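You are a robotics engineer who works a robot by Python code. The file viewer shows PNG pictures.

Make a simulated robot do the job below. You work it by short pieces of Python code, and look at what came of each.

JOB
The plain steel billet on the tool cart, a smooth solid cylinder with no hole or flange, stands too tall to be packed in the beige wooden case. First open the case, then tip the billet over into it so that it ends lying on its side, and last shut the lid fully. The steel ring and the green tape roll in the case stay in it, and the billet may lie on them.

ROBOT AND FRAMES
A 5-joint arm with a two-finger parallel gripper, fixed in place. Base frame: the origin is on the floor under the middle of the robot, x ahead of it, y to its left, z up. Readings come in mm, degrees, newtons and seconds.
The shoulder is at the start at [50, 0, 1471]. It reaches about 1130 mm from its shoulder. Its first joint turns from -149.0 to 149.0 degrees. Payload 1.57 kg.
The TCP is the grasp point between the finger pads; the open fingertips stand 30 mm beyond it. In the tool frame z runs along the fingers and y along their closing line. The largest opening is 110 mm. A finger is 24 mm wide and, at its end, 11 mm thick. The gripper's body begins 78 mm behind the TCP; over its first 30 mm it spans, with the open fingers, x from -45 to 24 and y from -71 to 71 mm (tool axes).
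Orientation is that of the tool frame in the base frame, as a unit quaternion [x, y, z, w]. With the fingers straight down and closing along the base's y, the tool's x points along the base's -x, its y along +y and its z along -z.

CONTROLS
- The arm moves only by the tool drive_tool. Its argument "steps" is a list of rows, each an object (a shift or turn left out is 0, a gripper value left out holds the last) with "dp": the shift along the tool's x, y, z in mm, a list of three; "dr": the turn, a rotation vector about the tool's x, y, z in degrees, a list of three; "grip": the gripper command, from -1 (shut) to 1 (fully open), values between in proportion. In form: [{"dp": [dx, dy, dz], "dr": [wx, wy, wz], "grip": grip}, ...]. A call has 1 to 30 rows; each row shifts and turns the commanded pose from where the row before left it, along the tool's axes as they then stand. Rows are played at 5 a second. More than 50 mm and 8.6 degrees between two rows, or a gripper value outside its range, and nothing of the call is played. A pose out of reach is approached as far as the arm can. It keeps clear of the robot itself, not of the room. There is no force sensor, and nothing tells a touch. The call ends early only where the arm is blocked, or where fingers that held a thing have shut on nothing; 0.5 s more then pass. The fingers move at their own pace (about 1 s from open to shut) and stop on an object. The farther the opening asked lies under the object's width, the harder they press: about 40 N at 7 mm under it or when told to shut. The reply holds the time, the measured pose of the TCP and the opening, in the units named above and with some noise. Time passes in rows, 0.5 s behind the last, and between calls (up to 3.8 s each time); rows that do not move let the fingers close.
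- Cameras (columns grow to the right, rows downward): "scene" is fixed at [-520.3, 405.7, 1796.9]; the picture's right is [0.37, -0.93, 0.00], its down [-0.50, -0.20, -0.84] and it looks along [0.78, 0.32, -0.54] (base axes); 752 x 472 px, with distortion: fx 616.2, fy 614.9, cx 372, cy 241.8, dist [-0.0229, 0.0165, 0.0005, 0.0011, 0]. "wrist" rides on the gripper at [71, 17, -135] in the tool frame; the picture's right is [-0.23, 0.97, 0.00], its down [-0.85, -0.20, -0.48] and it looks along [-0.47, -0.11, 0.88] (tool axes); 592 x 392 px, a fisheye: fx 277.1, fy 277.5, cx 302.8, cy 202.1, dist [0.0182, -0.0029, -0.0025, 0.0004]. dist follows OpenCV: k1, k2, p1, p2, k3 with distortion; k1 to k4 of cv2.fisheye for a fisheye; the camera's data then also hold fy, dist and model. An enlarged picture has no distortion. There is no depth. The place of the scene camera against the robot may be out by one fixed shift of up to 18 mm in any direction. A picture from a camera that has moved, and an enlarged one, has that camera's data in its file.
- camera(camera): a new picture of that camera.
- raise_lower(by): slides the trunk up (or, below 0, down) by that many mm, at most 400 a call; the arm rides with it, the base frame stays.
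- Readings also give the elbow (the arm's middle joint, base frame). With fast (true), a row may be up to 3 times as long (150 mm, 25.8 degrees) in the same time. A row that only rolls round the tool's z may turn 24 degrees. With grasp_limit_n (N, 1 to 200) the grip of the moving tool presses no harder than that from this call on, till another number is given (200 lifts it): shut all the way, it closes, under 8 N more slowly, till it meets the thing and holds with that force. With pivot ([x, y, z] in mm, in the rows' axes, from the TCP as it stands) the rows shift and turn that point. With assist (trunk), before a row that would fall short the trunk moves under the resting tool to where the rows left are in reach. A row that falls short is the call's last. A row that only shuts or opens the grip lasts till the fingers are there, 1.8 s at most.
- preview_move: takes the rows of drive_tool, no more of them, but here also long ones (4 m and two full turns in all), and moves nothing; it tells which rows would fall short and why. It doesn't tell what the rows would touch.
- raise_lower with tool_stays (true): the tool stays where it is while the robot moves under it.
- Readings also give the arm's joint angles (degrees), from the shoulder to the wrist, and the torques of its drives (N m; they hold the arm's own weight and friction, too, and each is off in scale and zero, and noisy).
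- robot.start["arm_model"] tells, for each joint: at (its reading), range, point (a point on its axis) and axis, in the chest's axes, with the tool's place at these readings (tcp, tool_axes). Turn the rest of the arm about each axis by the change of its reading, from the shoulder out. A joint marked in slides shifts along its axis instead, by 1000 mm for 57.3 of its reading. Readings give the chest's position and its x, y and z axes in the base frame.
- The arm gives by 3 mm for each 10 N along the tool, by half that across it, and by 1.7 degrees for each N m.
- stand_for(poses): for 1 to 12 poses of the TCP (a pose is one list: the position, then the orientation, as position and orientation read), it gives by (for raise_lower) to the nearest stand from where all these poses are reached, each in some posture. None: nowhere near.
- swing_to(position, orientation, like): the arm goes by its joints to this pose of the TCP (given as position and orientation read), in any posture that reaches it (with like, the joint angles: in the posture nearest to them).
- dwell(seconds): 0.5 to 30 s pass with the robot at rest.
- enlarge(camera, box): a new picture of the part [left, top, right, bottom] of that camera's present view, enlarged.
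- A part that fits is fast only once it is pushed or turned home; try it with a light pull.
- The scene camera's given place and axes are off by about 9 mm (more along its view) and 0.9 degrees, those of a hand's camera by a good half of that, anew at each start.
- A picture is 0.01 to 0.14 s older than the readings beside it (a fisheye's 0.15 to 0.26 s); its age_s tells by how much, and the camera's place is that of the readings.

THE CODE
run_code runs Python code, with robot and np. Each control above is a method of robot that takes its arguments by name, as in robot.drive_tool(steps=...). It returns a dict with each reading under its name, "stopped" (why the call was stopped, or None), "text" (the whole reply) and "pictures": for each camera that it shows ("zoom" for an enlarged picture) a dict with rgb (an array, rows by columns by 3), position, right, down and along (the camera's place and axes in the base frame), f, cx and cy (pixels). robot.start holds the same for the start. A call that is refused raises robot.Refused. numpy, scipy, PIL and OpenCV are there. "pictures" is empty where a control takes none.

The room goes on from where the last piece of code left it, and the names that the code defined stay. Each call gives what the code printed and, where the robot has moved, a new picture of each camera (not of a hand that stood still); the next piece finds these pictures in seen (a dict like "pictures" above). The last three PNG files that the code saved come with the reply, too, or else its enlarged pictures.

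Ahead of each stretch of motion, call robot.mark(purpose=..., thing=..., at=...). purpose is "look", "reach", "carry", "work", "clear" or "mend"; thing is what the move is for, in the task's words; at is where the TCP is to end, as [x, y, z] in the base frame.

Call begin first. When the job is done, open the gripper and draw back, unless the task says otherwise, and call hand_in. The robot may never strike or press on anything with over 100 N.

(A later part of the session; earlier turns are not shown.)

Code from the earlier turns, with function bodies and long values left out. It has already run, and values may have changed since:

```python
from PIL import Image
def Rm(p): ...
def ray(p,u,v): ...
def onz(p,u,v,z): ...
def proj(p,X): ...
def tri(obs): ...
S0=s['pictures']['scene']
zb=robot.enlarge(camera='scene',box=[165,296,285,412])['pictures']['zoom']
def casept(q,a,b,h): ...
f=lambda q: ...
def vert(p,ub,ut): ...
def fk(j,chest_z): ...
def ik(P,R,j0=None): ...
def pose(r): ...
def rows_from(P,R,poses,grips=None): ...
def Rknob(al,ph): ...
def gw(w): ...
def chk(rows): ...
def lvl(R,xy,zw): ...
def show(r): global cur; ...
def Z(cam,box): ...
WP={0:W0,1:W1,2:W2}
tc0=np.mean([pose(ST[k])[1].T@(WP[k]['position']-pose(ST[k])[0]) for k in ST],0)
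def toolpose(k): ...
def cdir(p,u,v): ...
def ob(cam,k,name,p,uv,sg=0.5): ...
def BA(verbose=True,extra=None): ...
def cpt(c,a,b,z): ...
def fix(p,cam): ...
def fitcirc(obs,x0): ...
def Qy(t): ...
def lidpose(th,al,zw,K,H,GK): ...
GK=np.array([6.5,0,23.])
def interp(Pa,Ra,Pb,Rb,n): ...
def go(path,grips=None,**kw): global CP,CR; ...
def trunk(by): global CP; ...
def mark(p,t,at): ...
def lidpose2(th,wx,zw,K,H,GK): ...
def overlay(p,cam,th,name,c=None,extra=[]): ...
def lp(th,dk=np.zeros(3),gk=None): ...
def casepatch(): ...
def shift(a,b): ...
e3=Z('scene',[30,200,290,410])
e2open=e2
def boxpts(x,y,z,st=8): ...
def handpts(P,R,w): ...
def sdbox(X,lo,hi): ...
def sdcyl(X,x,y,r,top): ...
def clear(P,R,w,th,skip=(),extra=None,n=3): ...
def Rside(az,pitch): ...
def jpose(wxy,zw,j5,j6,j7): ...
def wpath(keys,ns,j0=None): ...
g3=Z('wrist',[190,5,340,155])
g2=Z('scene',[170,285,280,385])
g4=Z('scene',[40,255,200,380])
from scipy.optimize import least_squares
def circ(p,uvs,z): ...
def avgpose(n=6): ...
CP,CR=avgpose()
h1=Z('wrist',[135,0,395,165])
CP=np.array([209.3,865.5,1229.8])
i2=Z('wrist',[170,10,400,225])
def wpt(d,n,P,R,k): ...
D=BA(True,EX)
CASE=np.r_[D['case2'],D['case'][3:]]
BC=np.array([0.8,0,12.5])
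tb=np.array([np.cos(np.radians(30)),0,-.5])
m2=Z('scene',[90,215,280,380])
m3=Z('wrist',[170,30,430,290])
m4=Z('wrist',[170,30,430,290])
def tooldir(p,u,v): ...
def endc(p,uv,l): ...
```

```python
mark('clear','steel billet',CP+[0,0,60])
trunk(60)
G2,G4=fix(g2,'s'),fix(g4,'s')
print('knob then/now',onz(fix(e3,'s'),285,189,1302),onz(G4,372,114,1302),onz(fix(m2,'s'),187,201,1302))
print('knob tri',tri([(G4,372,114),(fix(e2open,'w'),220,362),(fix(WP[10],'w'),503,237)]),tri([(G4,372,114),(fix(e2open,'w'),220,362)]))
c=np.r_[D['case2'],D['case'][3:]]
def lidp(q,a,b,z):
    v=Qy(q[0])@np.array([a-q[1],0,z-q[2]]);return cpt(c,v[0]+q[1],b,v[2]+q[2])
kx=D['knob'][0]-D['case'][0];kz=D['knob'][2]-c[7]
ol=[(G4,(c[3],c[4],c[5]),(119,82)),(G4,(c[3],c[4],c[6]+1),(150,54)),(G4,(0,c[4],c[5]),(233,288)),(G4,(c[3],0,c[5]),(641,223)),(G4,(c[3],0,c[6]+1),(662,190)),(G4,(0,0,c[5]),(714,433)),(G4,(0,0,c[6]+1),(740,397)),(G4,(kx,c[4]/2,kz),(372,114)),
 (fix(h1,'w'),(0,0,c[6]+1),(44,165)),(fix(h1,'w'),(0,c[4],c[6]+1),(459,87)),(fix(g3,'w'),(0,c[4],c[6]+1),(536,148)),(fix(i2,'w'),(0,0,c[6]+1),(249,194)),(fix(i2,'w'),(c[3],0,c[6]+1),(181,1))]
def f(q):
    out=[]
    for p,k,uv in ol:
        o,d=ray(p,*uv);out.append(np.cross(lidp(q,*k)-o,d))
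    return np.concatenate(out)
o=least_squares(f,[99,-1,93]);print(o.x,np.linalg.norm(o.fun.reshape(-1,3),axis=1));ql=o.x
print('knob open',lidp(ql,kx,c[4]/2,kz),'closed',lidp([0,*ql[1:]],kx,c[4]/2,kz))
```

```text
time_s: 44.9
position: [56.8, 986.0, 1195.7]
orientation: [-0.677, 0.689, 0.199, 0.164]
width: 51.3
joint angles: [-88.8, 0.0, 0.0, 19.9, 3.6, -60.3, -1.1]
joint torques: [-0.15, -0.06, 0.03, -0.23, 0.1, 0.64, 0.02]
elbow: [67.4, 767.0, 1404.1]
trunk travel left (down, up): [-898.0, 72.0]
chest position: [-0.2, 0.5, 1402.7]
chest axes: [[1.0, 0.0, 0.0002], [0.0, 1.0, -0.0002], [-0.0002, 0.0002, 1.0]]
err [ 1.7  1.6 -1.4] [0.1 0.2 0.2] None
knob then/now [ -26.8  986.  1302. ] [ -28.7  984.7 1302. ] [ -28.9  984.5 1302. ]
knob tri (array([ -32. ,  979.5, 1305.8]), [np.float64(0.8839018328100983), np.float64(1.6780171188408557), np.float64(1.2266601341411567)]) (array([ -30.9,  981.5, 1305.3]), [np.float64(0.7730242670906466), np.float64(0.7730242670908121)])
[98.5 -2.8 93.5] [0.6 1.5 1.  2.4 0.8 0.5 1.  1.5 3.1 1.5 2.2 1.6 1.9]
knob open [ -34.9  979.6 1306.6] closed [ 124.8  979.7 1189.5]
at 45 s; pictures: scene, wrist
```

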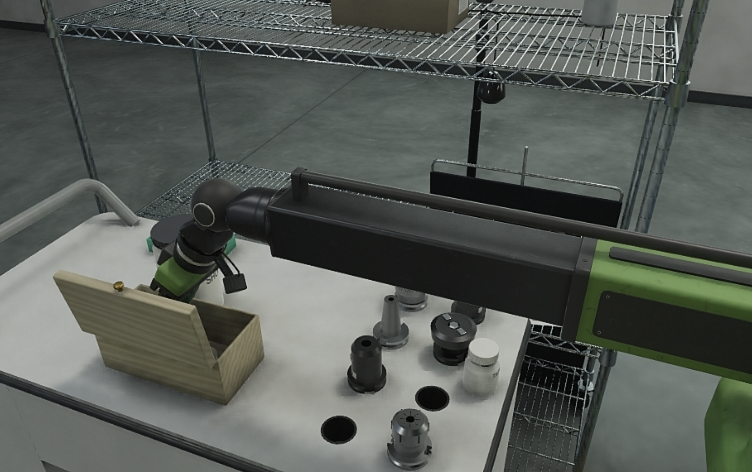

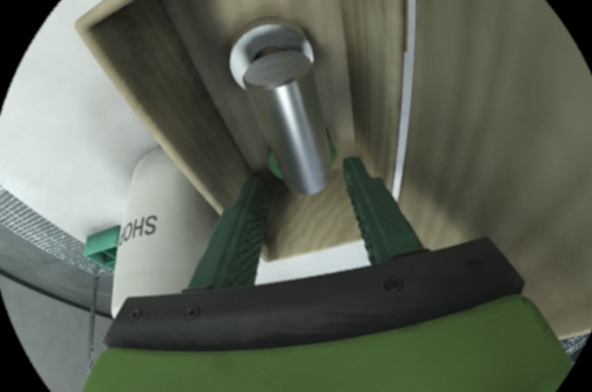

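```python
Wb=seen['wrist'];n0=Z('wrist',[200,5,380,215])
K=np.array([124.3,979.7,1189.]);H=np.array([-5.3,979.7,1178.6]);OFF=np.array([-1.9,-1.2,0.8])
zw=(CP-237.9*CR[:,2])[2];ZW=zw-OFF[2];print(zw)
TH0=97.3;Pk,Rk=lp(TH0,np.array([0,0,1.5]));jk,Wk,_=ik(Pk,Rk);print(Pk,jk,Wk)
keys=[(CP,CR),jpose((62,785),zw,2,-42,-1),jpose((30,722),zw,-1,-18,-2),jpose((Wk[0]+2,Wk[1]-17),zw,jk[4],-15.5,jk[6]),(Pk,Rk)]
path=wpath(keys,[4,5,4,3]);ws=np.interp(range(len(path)),[0,2,9],[51,51,33])
cl=[clear(P-OFF,R,w,98,('billet',),None,2) for (P,R),w in zip(path,ws)]
for (P,R),c_ in zip(path,cl): print(P,c_)
ck=chk(rows_from(CP,CR,path));print(ck);pv=robot.preview_move(steps=rows_from(CP,CR,path));print(pv['text'])
if 'would fall' not in pv['text'] and min(c_[0][0] for c_ in cl[:-1])>=6 and cl[-1][0][0]>=2 and ck[1]<8.6:
    mark('reach',"knob of the wooden case's lid",Pk)
    go(path,[gw(w) for w in ws])
    n1=Z('wrist',[250,135,355,215]);n2=Z('scene',[75,225,215,325])
```

```text
1402.8165765727506
[ -33.6  959.  1322. ] [-95.4   0.    0.   12.5  -5.  -19.9  -2.4] [ -19.6  735.6 1402.9]
[  56.5  977.  1206.7] [(13, 'fing', 'front'), (14, 'fing', 'back')]
[  57.6  970.6 1217.8] [(14, 'fing', 'front'), (17, 'body', 'lid')]
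[  58.5  965.4 1230.1] [(18, 'body', 'lid'), (23, 'fing', 'front')]
[  59.1  961.8 1243.7] [(19, 'body', 'lid'), (29, 'fing', 'lid')]
[  57.5  959.2 1260.7] [(19, 'body', 'lid'), (31, 'fing', 'lid')]
[  52.3  956.3 1281.3] [(16, 'body', 'lid'), (30, 'fing', 'lid')]
[  44.5  952.6 1302.3] [(19, 'body', 'lid'), (27, 'fing', 'lid')]
[  35.   949.2 1319.8] [(23, 'fing', 'lid'), (27, 'body', 'lid')]
[  24.9  948.1 1329.4] [(20, 'fing', 'lid'), (21, 'fing', 'knob')]
[  10.3  948.7 1333.3] [(8, 'fing', 'knob'), (16, 'fing', 'lid')]
[  -9.1  948.5 1336.6] [(8, 'fing', 'knob'), (21, 'fing', 'lid')]
[ -26.1  947.8 1338.8] [(12, 'fing', 'knob'), (25, 'fing', 'lid')]
[ -33.6  947.3 1339.6] [(17, 'fing', 'knob'), (27, 'fing', 'lid')]
[ -33.8  949.2 1337.1] [(14, 'fing', 'knob'), (24, 'fing', 'lid')]
[ -33.8  953.8 1330.7] [(9, 'fing', 'knob'), (17, 'fing', 'lid')]
[ -33.6  959.  1322. ] [(7, 'fing', 'knob'), (8, 'fing', 'lid')]
(np.float64(22.73229538497834), np.float64(6.035951542387688))
every row is in reach
time_s: 49.1
position: [-31.4, 961.4, 1321.5]
orientation: [0.634, -0.518, -0.392, -0.421]
width: 32.9
joint angles: [-95.1, 0.0, 0.0, 12.6, -4.0, -19.9, -3.5]
joint torques: [0.11, -0.07, 0.06, -0.18, 0.0, 1.23, 0.0]
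elbow: [-5.3, 636.0, 1404.2]
joints allow a turn about the tool's z of: [170.0, -170.0]
trunk travel left (down, up): [-898.0, 72.0]
chest position: [-1.3, -1.3, 1400.1]
chest axes: [[1.0, 0.0, 0.0002], [0.0, 1.0, -0.0001], [-0.0002, 0.0001, 1.0]]
err [ 2.2  2.4 -0.5] [-0.1 -0.1 -0.1] None
at 49 s; pictures: scene, wrist, 131_zoom.png, 134_zoom.png, 135_zoom.png
```

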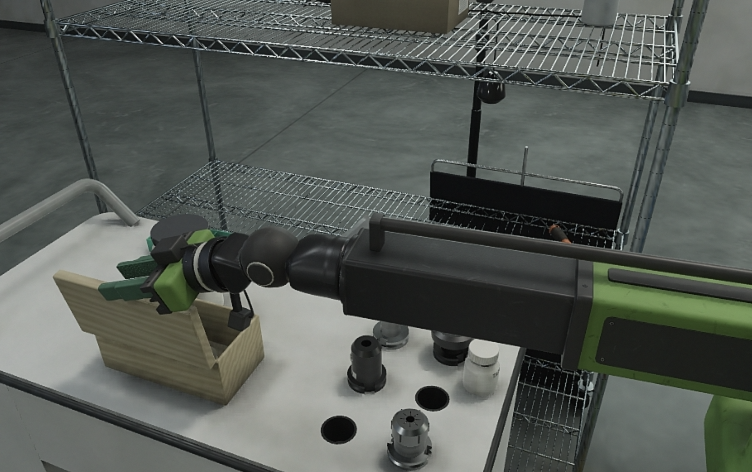

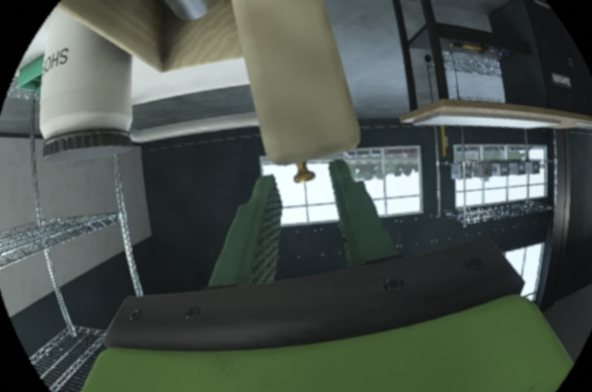

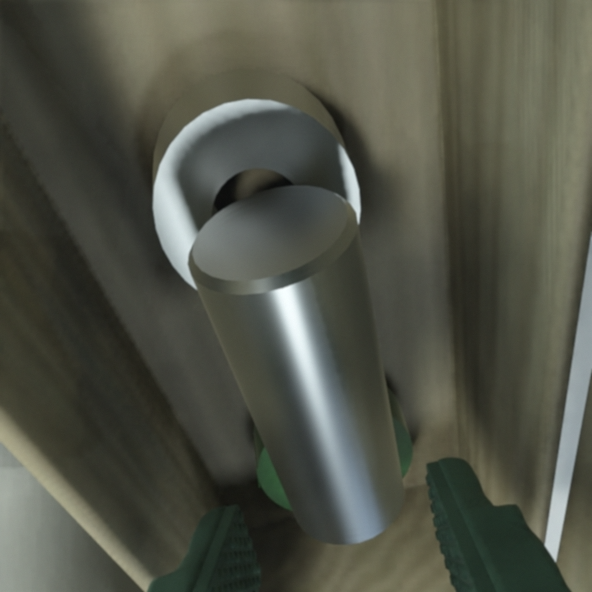

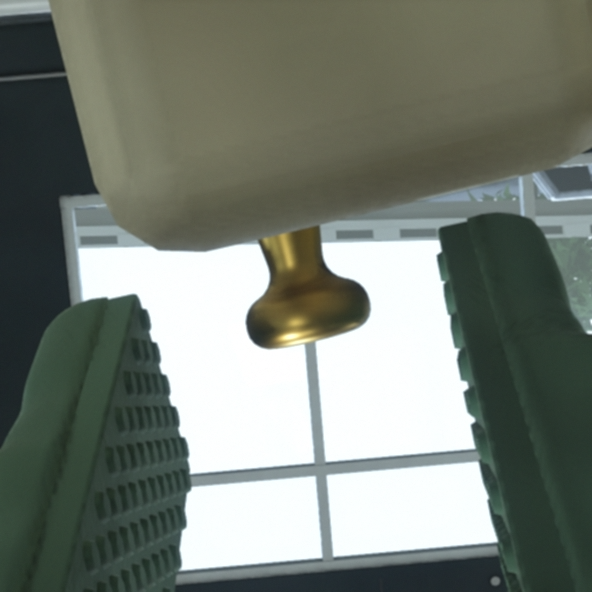

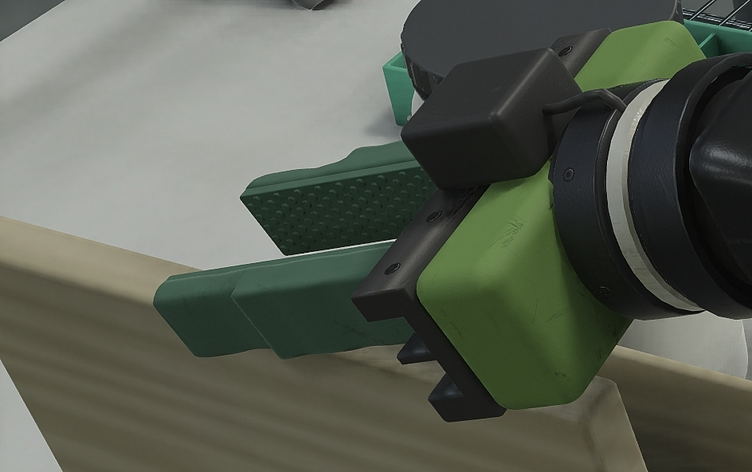

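```python
DK=np.array([-0.7,-1,0.3])
p0=lp(TH0,DK)
ths=[96,93,89,85,81,76.5,72,67,61,55,49,43,37,31,25,20,15,11,8,6]
arc=[lp(t,DK) for t in ths]
rows=rows_from(CP,CR,[p0]+arc);print(chk(rows));pv=robot.preview_move(steps=rows);print(pv['text'])
if 'would fall' not in pv['text']:
    r=go([p0,p0],[gw(24),-1],grasp_limit_n=8)
    if 9<r['width']<17:
        mark('work',"lid of the wooden case",lp(0)[0])
        go(arc)
    o1=Z('wrist',[250,135,355,215]);o2=Z('scene',[70,200,290,410])
```

```text
(np.float64(14.136065523658177), np.float64(6.772647283484106))
every row is in reach
time_s: 50.8
position: [-31.8, 960.1, 1319.8]
orientation: [0.635, -0.518, -0.389, -0.42]
width: 13.7
joint angles: [-95.2, 0.0, 0.0, 12.6, -4.4, -20.2, -3.3]
joint torques: [-0.22, -0.09, 0.06, -0.8, 0.0, 1.05, 0.04]
elbow: [-5.4, 636.0, 1401.1]
joints allow a turn about the tool's z of: [170.0, -170.0]
trunk travel left (down, up): [-898.0, 72.0]
chest position: [-1.3, -1.2, 1400.1]
chest axes: [[1.0, 0.0, 0.0002], [0.0, 1.0, -0.0002], [-0.0002, 0.0002, 1.0]]
err [ 2.5  2.  -1.1] [ 0.2  0.  -0.2] None
time_s: 55.4
position: [131.7, 966.6, 1220.1]
orientation: [-0.056, 0.938, 0.337, -0.059]
width: 13.7
joint angles: [-81.9, 0.0, 0.0, 17.5, 17.0, -53.3, 69.2]
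joint torques: [-0.53, -0.05, 0.02, -2.03, 0.65, 0.24, 0.0]
elbow: [151.6, 718.6, 1405.1]
joints allow a turn about the tool's z of: [100.0, -240.0]
trunk travel left (down, up): [-898.0, 72.0]
chest position: [-0.3, 0.6, 1403.0]
chest axes: [[1.0, 0.0, 0.0001], [0.0, 1.0, -0.0003], [-0.0001, 0.0003, 1.0]]
err [ 2.   2.6 -0.6] [0.1 0.1 0.1] None
at 55 s; pictures: scene, wrist, 140_zoom.png, 141_zoom.png
```

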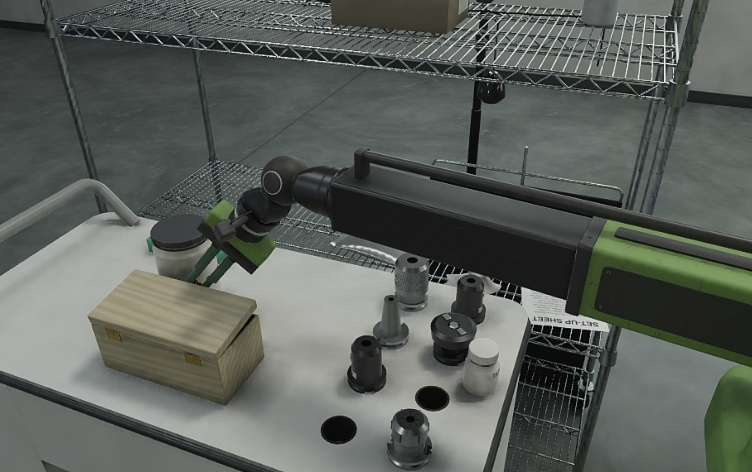

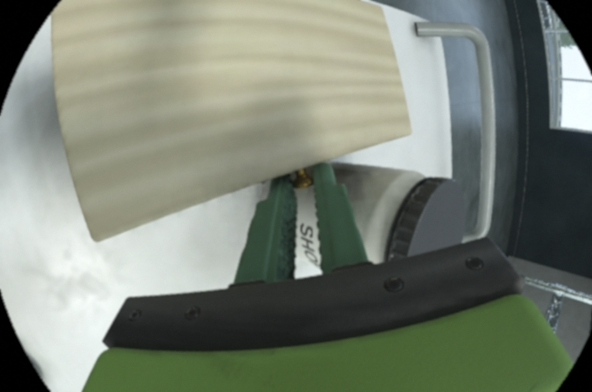

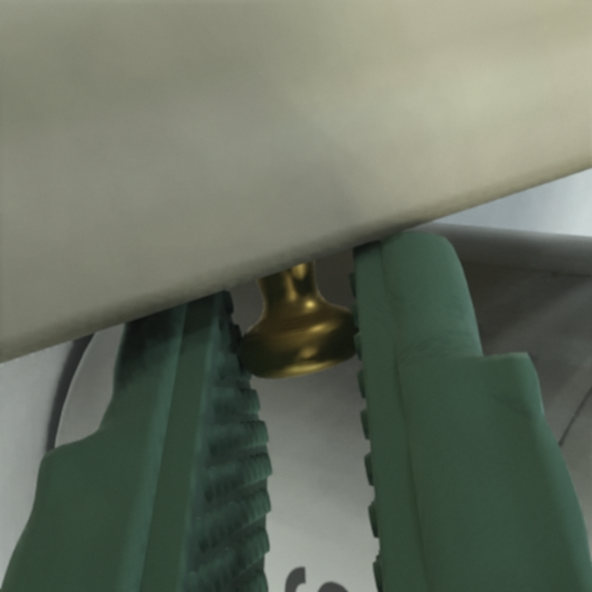

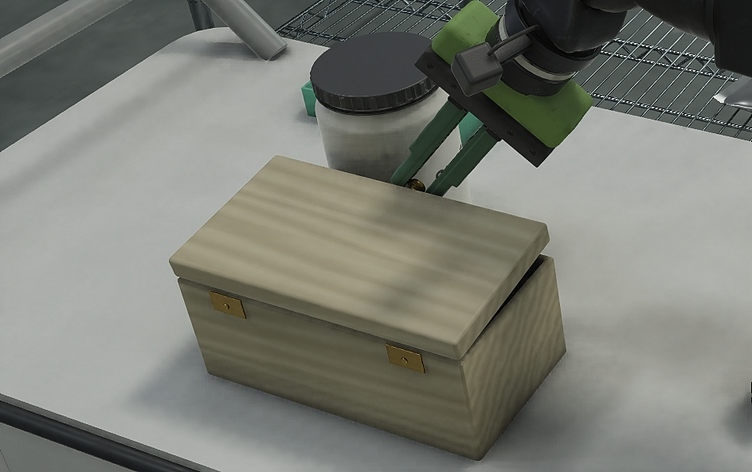

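```python
arc=[lp(t,DK) for t in (4,2,0.5,-0.7)];print(chk(rows_from(CP,CR,arc)),clear(arc[-1][0]-OFF,arc[-1][1],26,0,('billet','knob')))
go(arc)
o1=Z('wrist',[250,135,355,215]);o2=Z('scene',[165,296,285,412])
```

```text
(np.float64(4.635962293262813), np.float64(3.461665274929385)) [(1, 'fing', 'front'), (1, 'fing', 'lid'), (8, 'fing', 'jar')]
time_s: 56.5
position: [135.8, 967.6, 1206.9]
orientation: [-0.031, 0.954, 0.27, -0.125]
width: 13.8
joint angles: [-80.2, 0.0, 0.0, 19.6, 22.4, -62.9, 71.1]
joint torques: [-0.37, -0.07, 0.02, -4.65, -0.05, -1.46, 0.07]
elbow: [182.2, 752.6, 1402.6]
joints allow a turn about the tool's z of: [100.0, -240.0]
trunk travel left (down, up): [-898.0, 72.0]
chest position: [-0.8, -0.9, 1402.2]
chest axes: [[1.0, 0.0, 0.0001], [0.0, 1.0, 0.0002], [-0.0001, -0.0002, 1.0]]
err [1.8 0.8 0.8] [-0.5 -0.1 -0. ] None
at 57 s; pictures: scene, wrist, 144_zoom.png, 145_zoom.png
```

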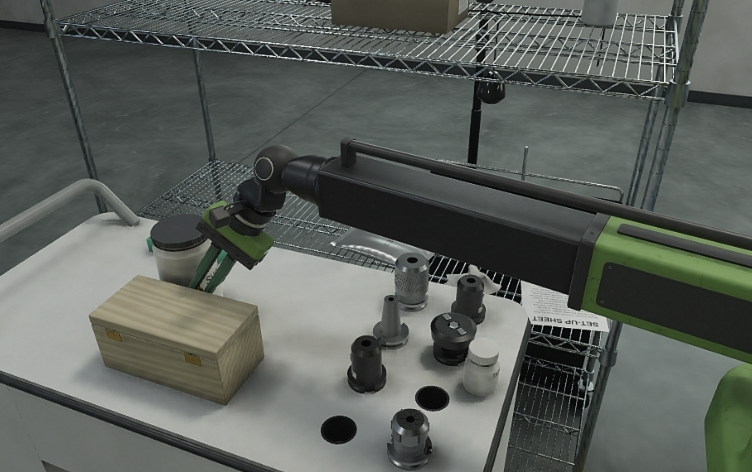

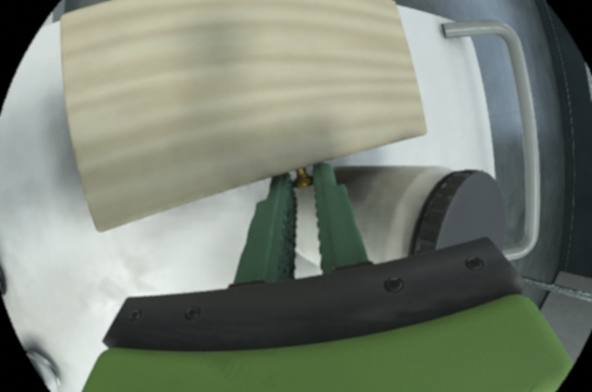

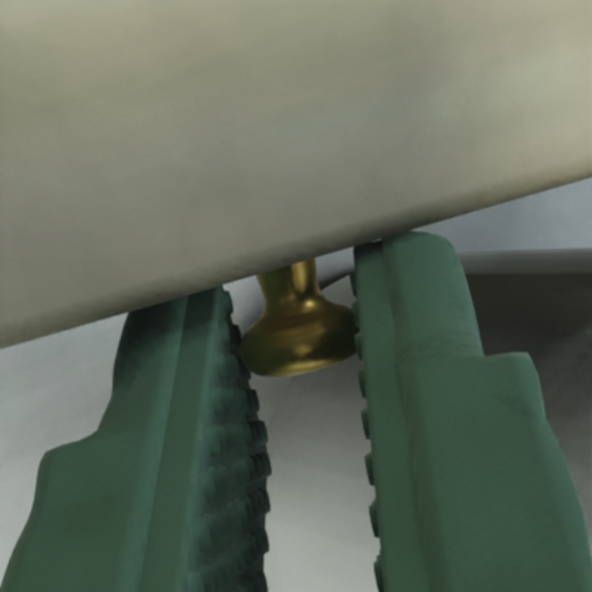

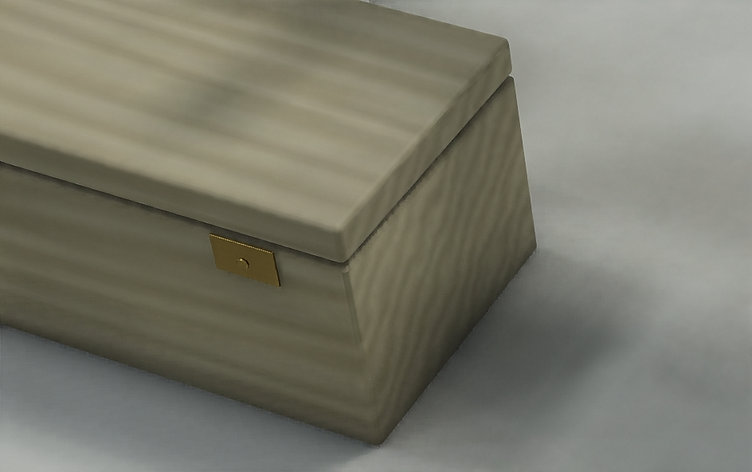

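```python
zw=(CP-237.9*CR[:,2])[2]
def tippose(T,al):
    def f(q):
        R=Rknob(al,q[0]);return [(T-R@GK-237.9*R[:,2])[2]-zw]
    R=Rknob(al,least_squares(f,[45.]).x[0]);return T-R@GK,R
T0=CP+CR@GK;zt=CR[:,2]
path=[(CP,CR),(CP,CR)]+[tippose(T0-zt*d+[x,y,0],15) for d,x,y in [(5,1,0),(12,1.5,0),(21,2,0),(33,2,-2),(48,2,-6),(64,2,-13),(80,2,-23),(94,2,-36),(104,2,-50),(110,2,-62)]]
ws=[26,26,26,26,26,26,30,45,65,85,105,110]
CASE[0]=-2.7
cl=[clear(P-OFF,R,w,0,('billet',),None,3) for (P,R),w in zip(path,ws)]
for (P,R),c_ in zip(path,cl): print(P,c_)
ck=chk(rows_from(CP,CR,path));print(ck);pv=robot.preview_move(steps=rows_from(CP,CR,path));print(pv['text'])
if 'would fall' not in pv['text'] and min(c_[0][0] for c_ in cl[2:])>=2 and ck[1]<8.6:
    mark('clear',"lid of the wooden case",path[-1][0])
    go(path,[gw(w) for w in ws])
    o2=Z('scene',[165,296,285,412]);Sf=robot.camera(camera='scene')['pictures']['scene']
    Image.fromarray(np.vstack([zb['rgb'],o2['rgb']])).save('o1.png')
    Image.fromarray(np.clip(np.abs(Sf['rgb'].astype(int)-S0['rgb'])*3,0,255).astype(np.uint8)).save('o2.png')
```

```text
[ 134.   966.8 1206.1] [(2, 'fing', 'front'), (2, 'fing', 'knob'), (2, 'fing', 'lid')]
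[ 134.   966.8 1206.1] [(2, 'fing', 'front'), (2, 'fing', 'knob'), (2, 'fing', 'lid')]
[ 136.3  963.8 1209.9] [(3, 'fing', 'knob'), (4, 'fing', 'front'), (4, 'fing', 'lid')]
[ 138.6  959.6 1215.2] [(4, 'fing', 'knob'), (6, 'fing', 'front'), (6, 'fing', 'lid')]
[ 141.4  954.3 1222. ] [(9, 'fing', 'lid'), (11, 'fing', 'knob'), (12, 'fing', 'front')]
[ 144.5  945.3 1231.1] [(12, 'fing', 'lid'), (18, 'fing', 'jar'), (20, 'fing', 'knob')]
[ 148.4  932.8 1242.5] [(18, 'fing', 'lid'), (26, 'fing', 'jar'), (31, 'fing', 'front')]
[ 152.5  916.8 1254.7] [(25, 'fing', 'lid'), (35, 'fing', 'jar'), (39, 'fing', 'front')]
[ 156.6  897.9 1266.8] [(31, 'fing', 'lid'), (45, 'fing', 'front'), (51, 'fing', 'near')]
[ 160.1  877.2 1277.5] [(35, 'fing', 'lid'), (48, 'fing', 'front'), (48, 'fing', 'near')]
[ 162.7  857.8 1285. ] [(39, 'fing', 'lid'), (50, 'fing', 'front'), (50, 'fing', 'near')]
[ 164.2  842.6 1289.6] [(48, 'fing', 'lid'), (58, 'fing', 'front'), (58, 'fing', 'near')]
(np.float64(23.511621222536355), np.float64(4.108926813040659))
every row is in reach
time_s: 59.8
position: [165.6, 842.8, 1289.7]
orientation: [-0.065, 0.857, 0.499, -0.112]
width: 110.0
joint angles: [-74.6, 0.0, 0.0, 8.4, 44.6, -42.1, 45.2]
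joint torques: [0.45, -0.06, 0.03, 0.48, 0.69, 0.6, -0.01]
elbow: [201.4, 549.1, 1404.8]
joints allow a turn about the tool's z of: [0.0, 0.0]
trunk travel left (down, up): [-898.0, 72.0]
chest position: [-0.7, 0.4, 1404.5]
chest axes: [[1.0, 0.0, 0.0002], [0.0, 1.0, -0.0001], [-0.0002, 0.0001, 1.0]]
err [1.4 0.2 0.1] [ 0.1 -0.1  0. ] None
at 60 s; pictures: scene, wrist, o1.png, o2.png
```

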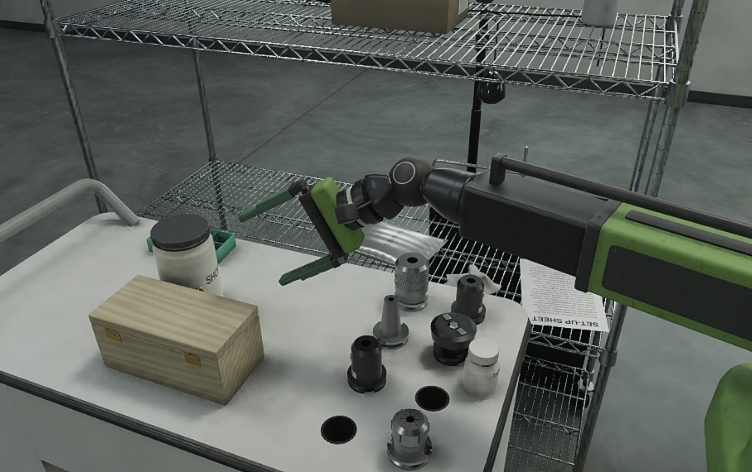

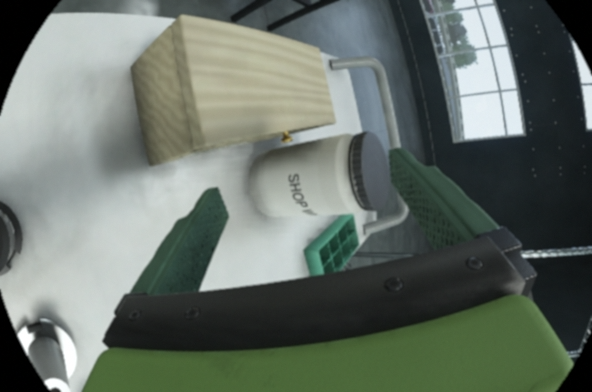

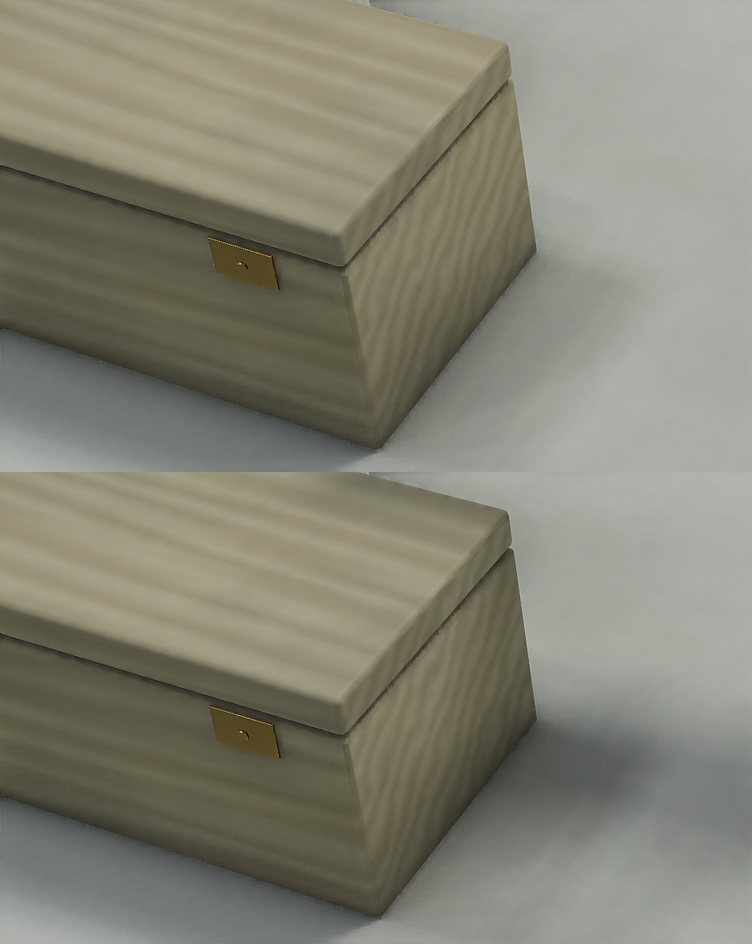

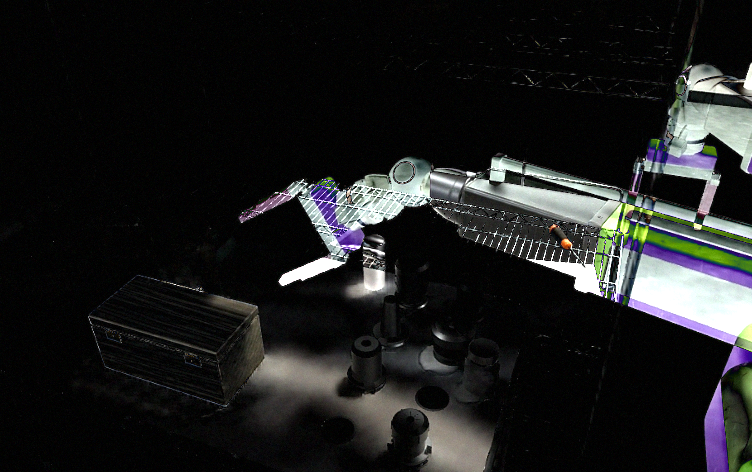

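Request:
hand_in()

```text
Handed in.
```

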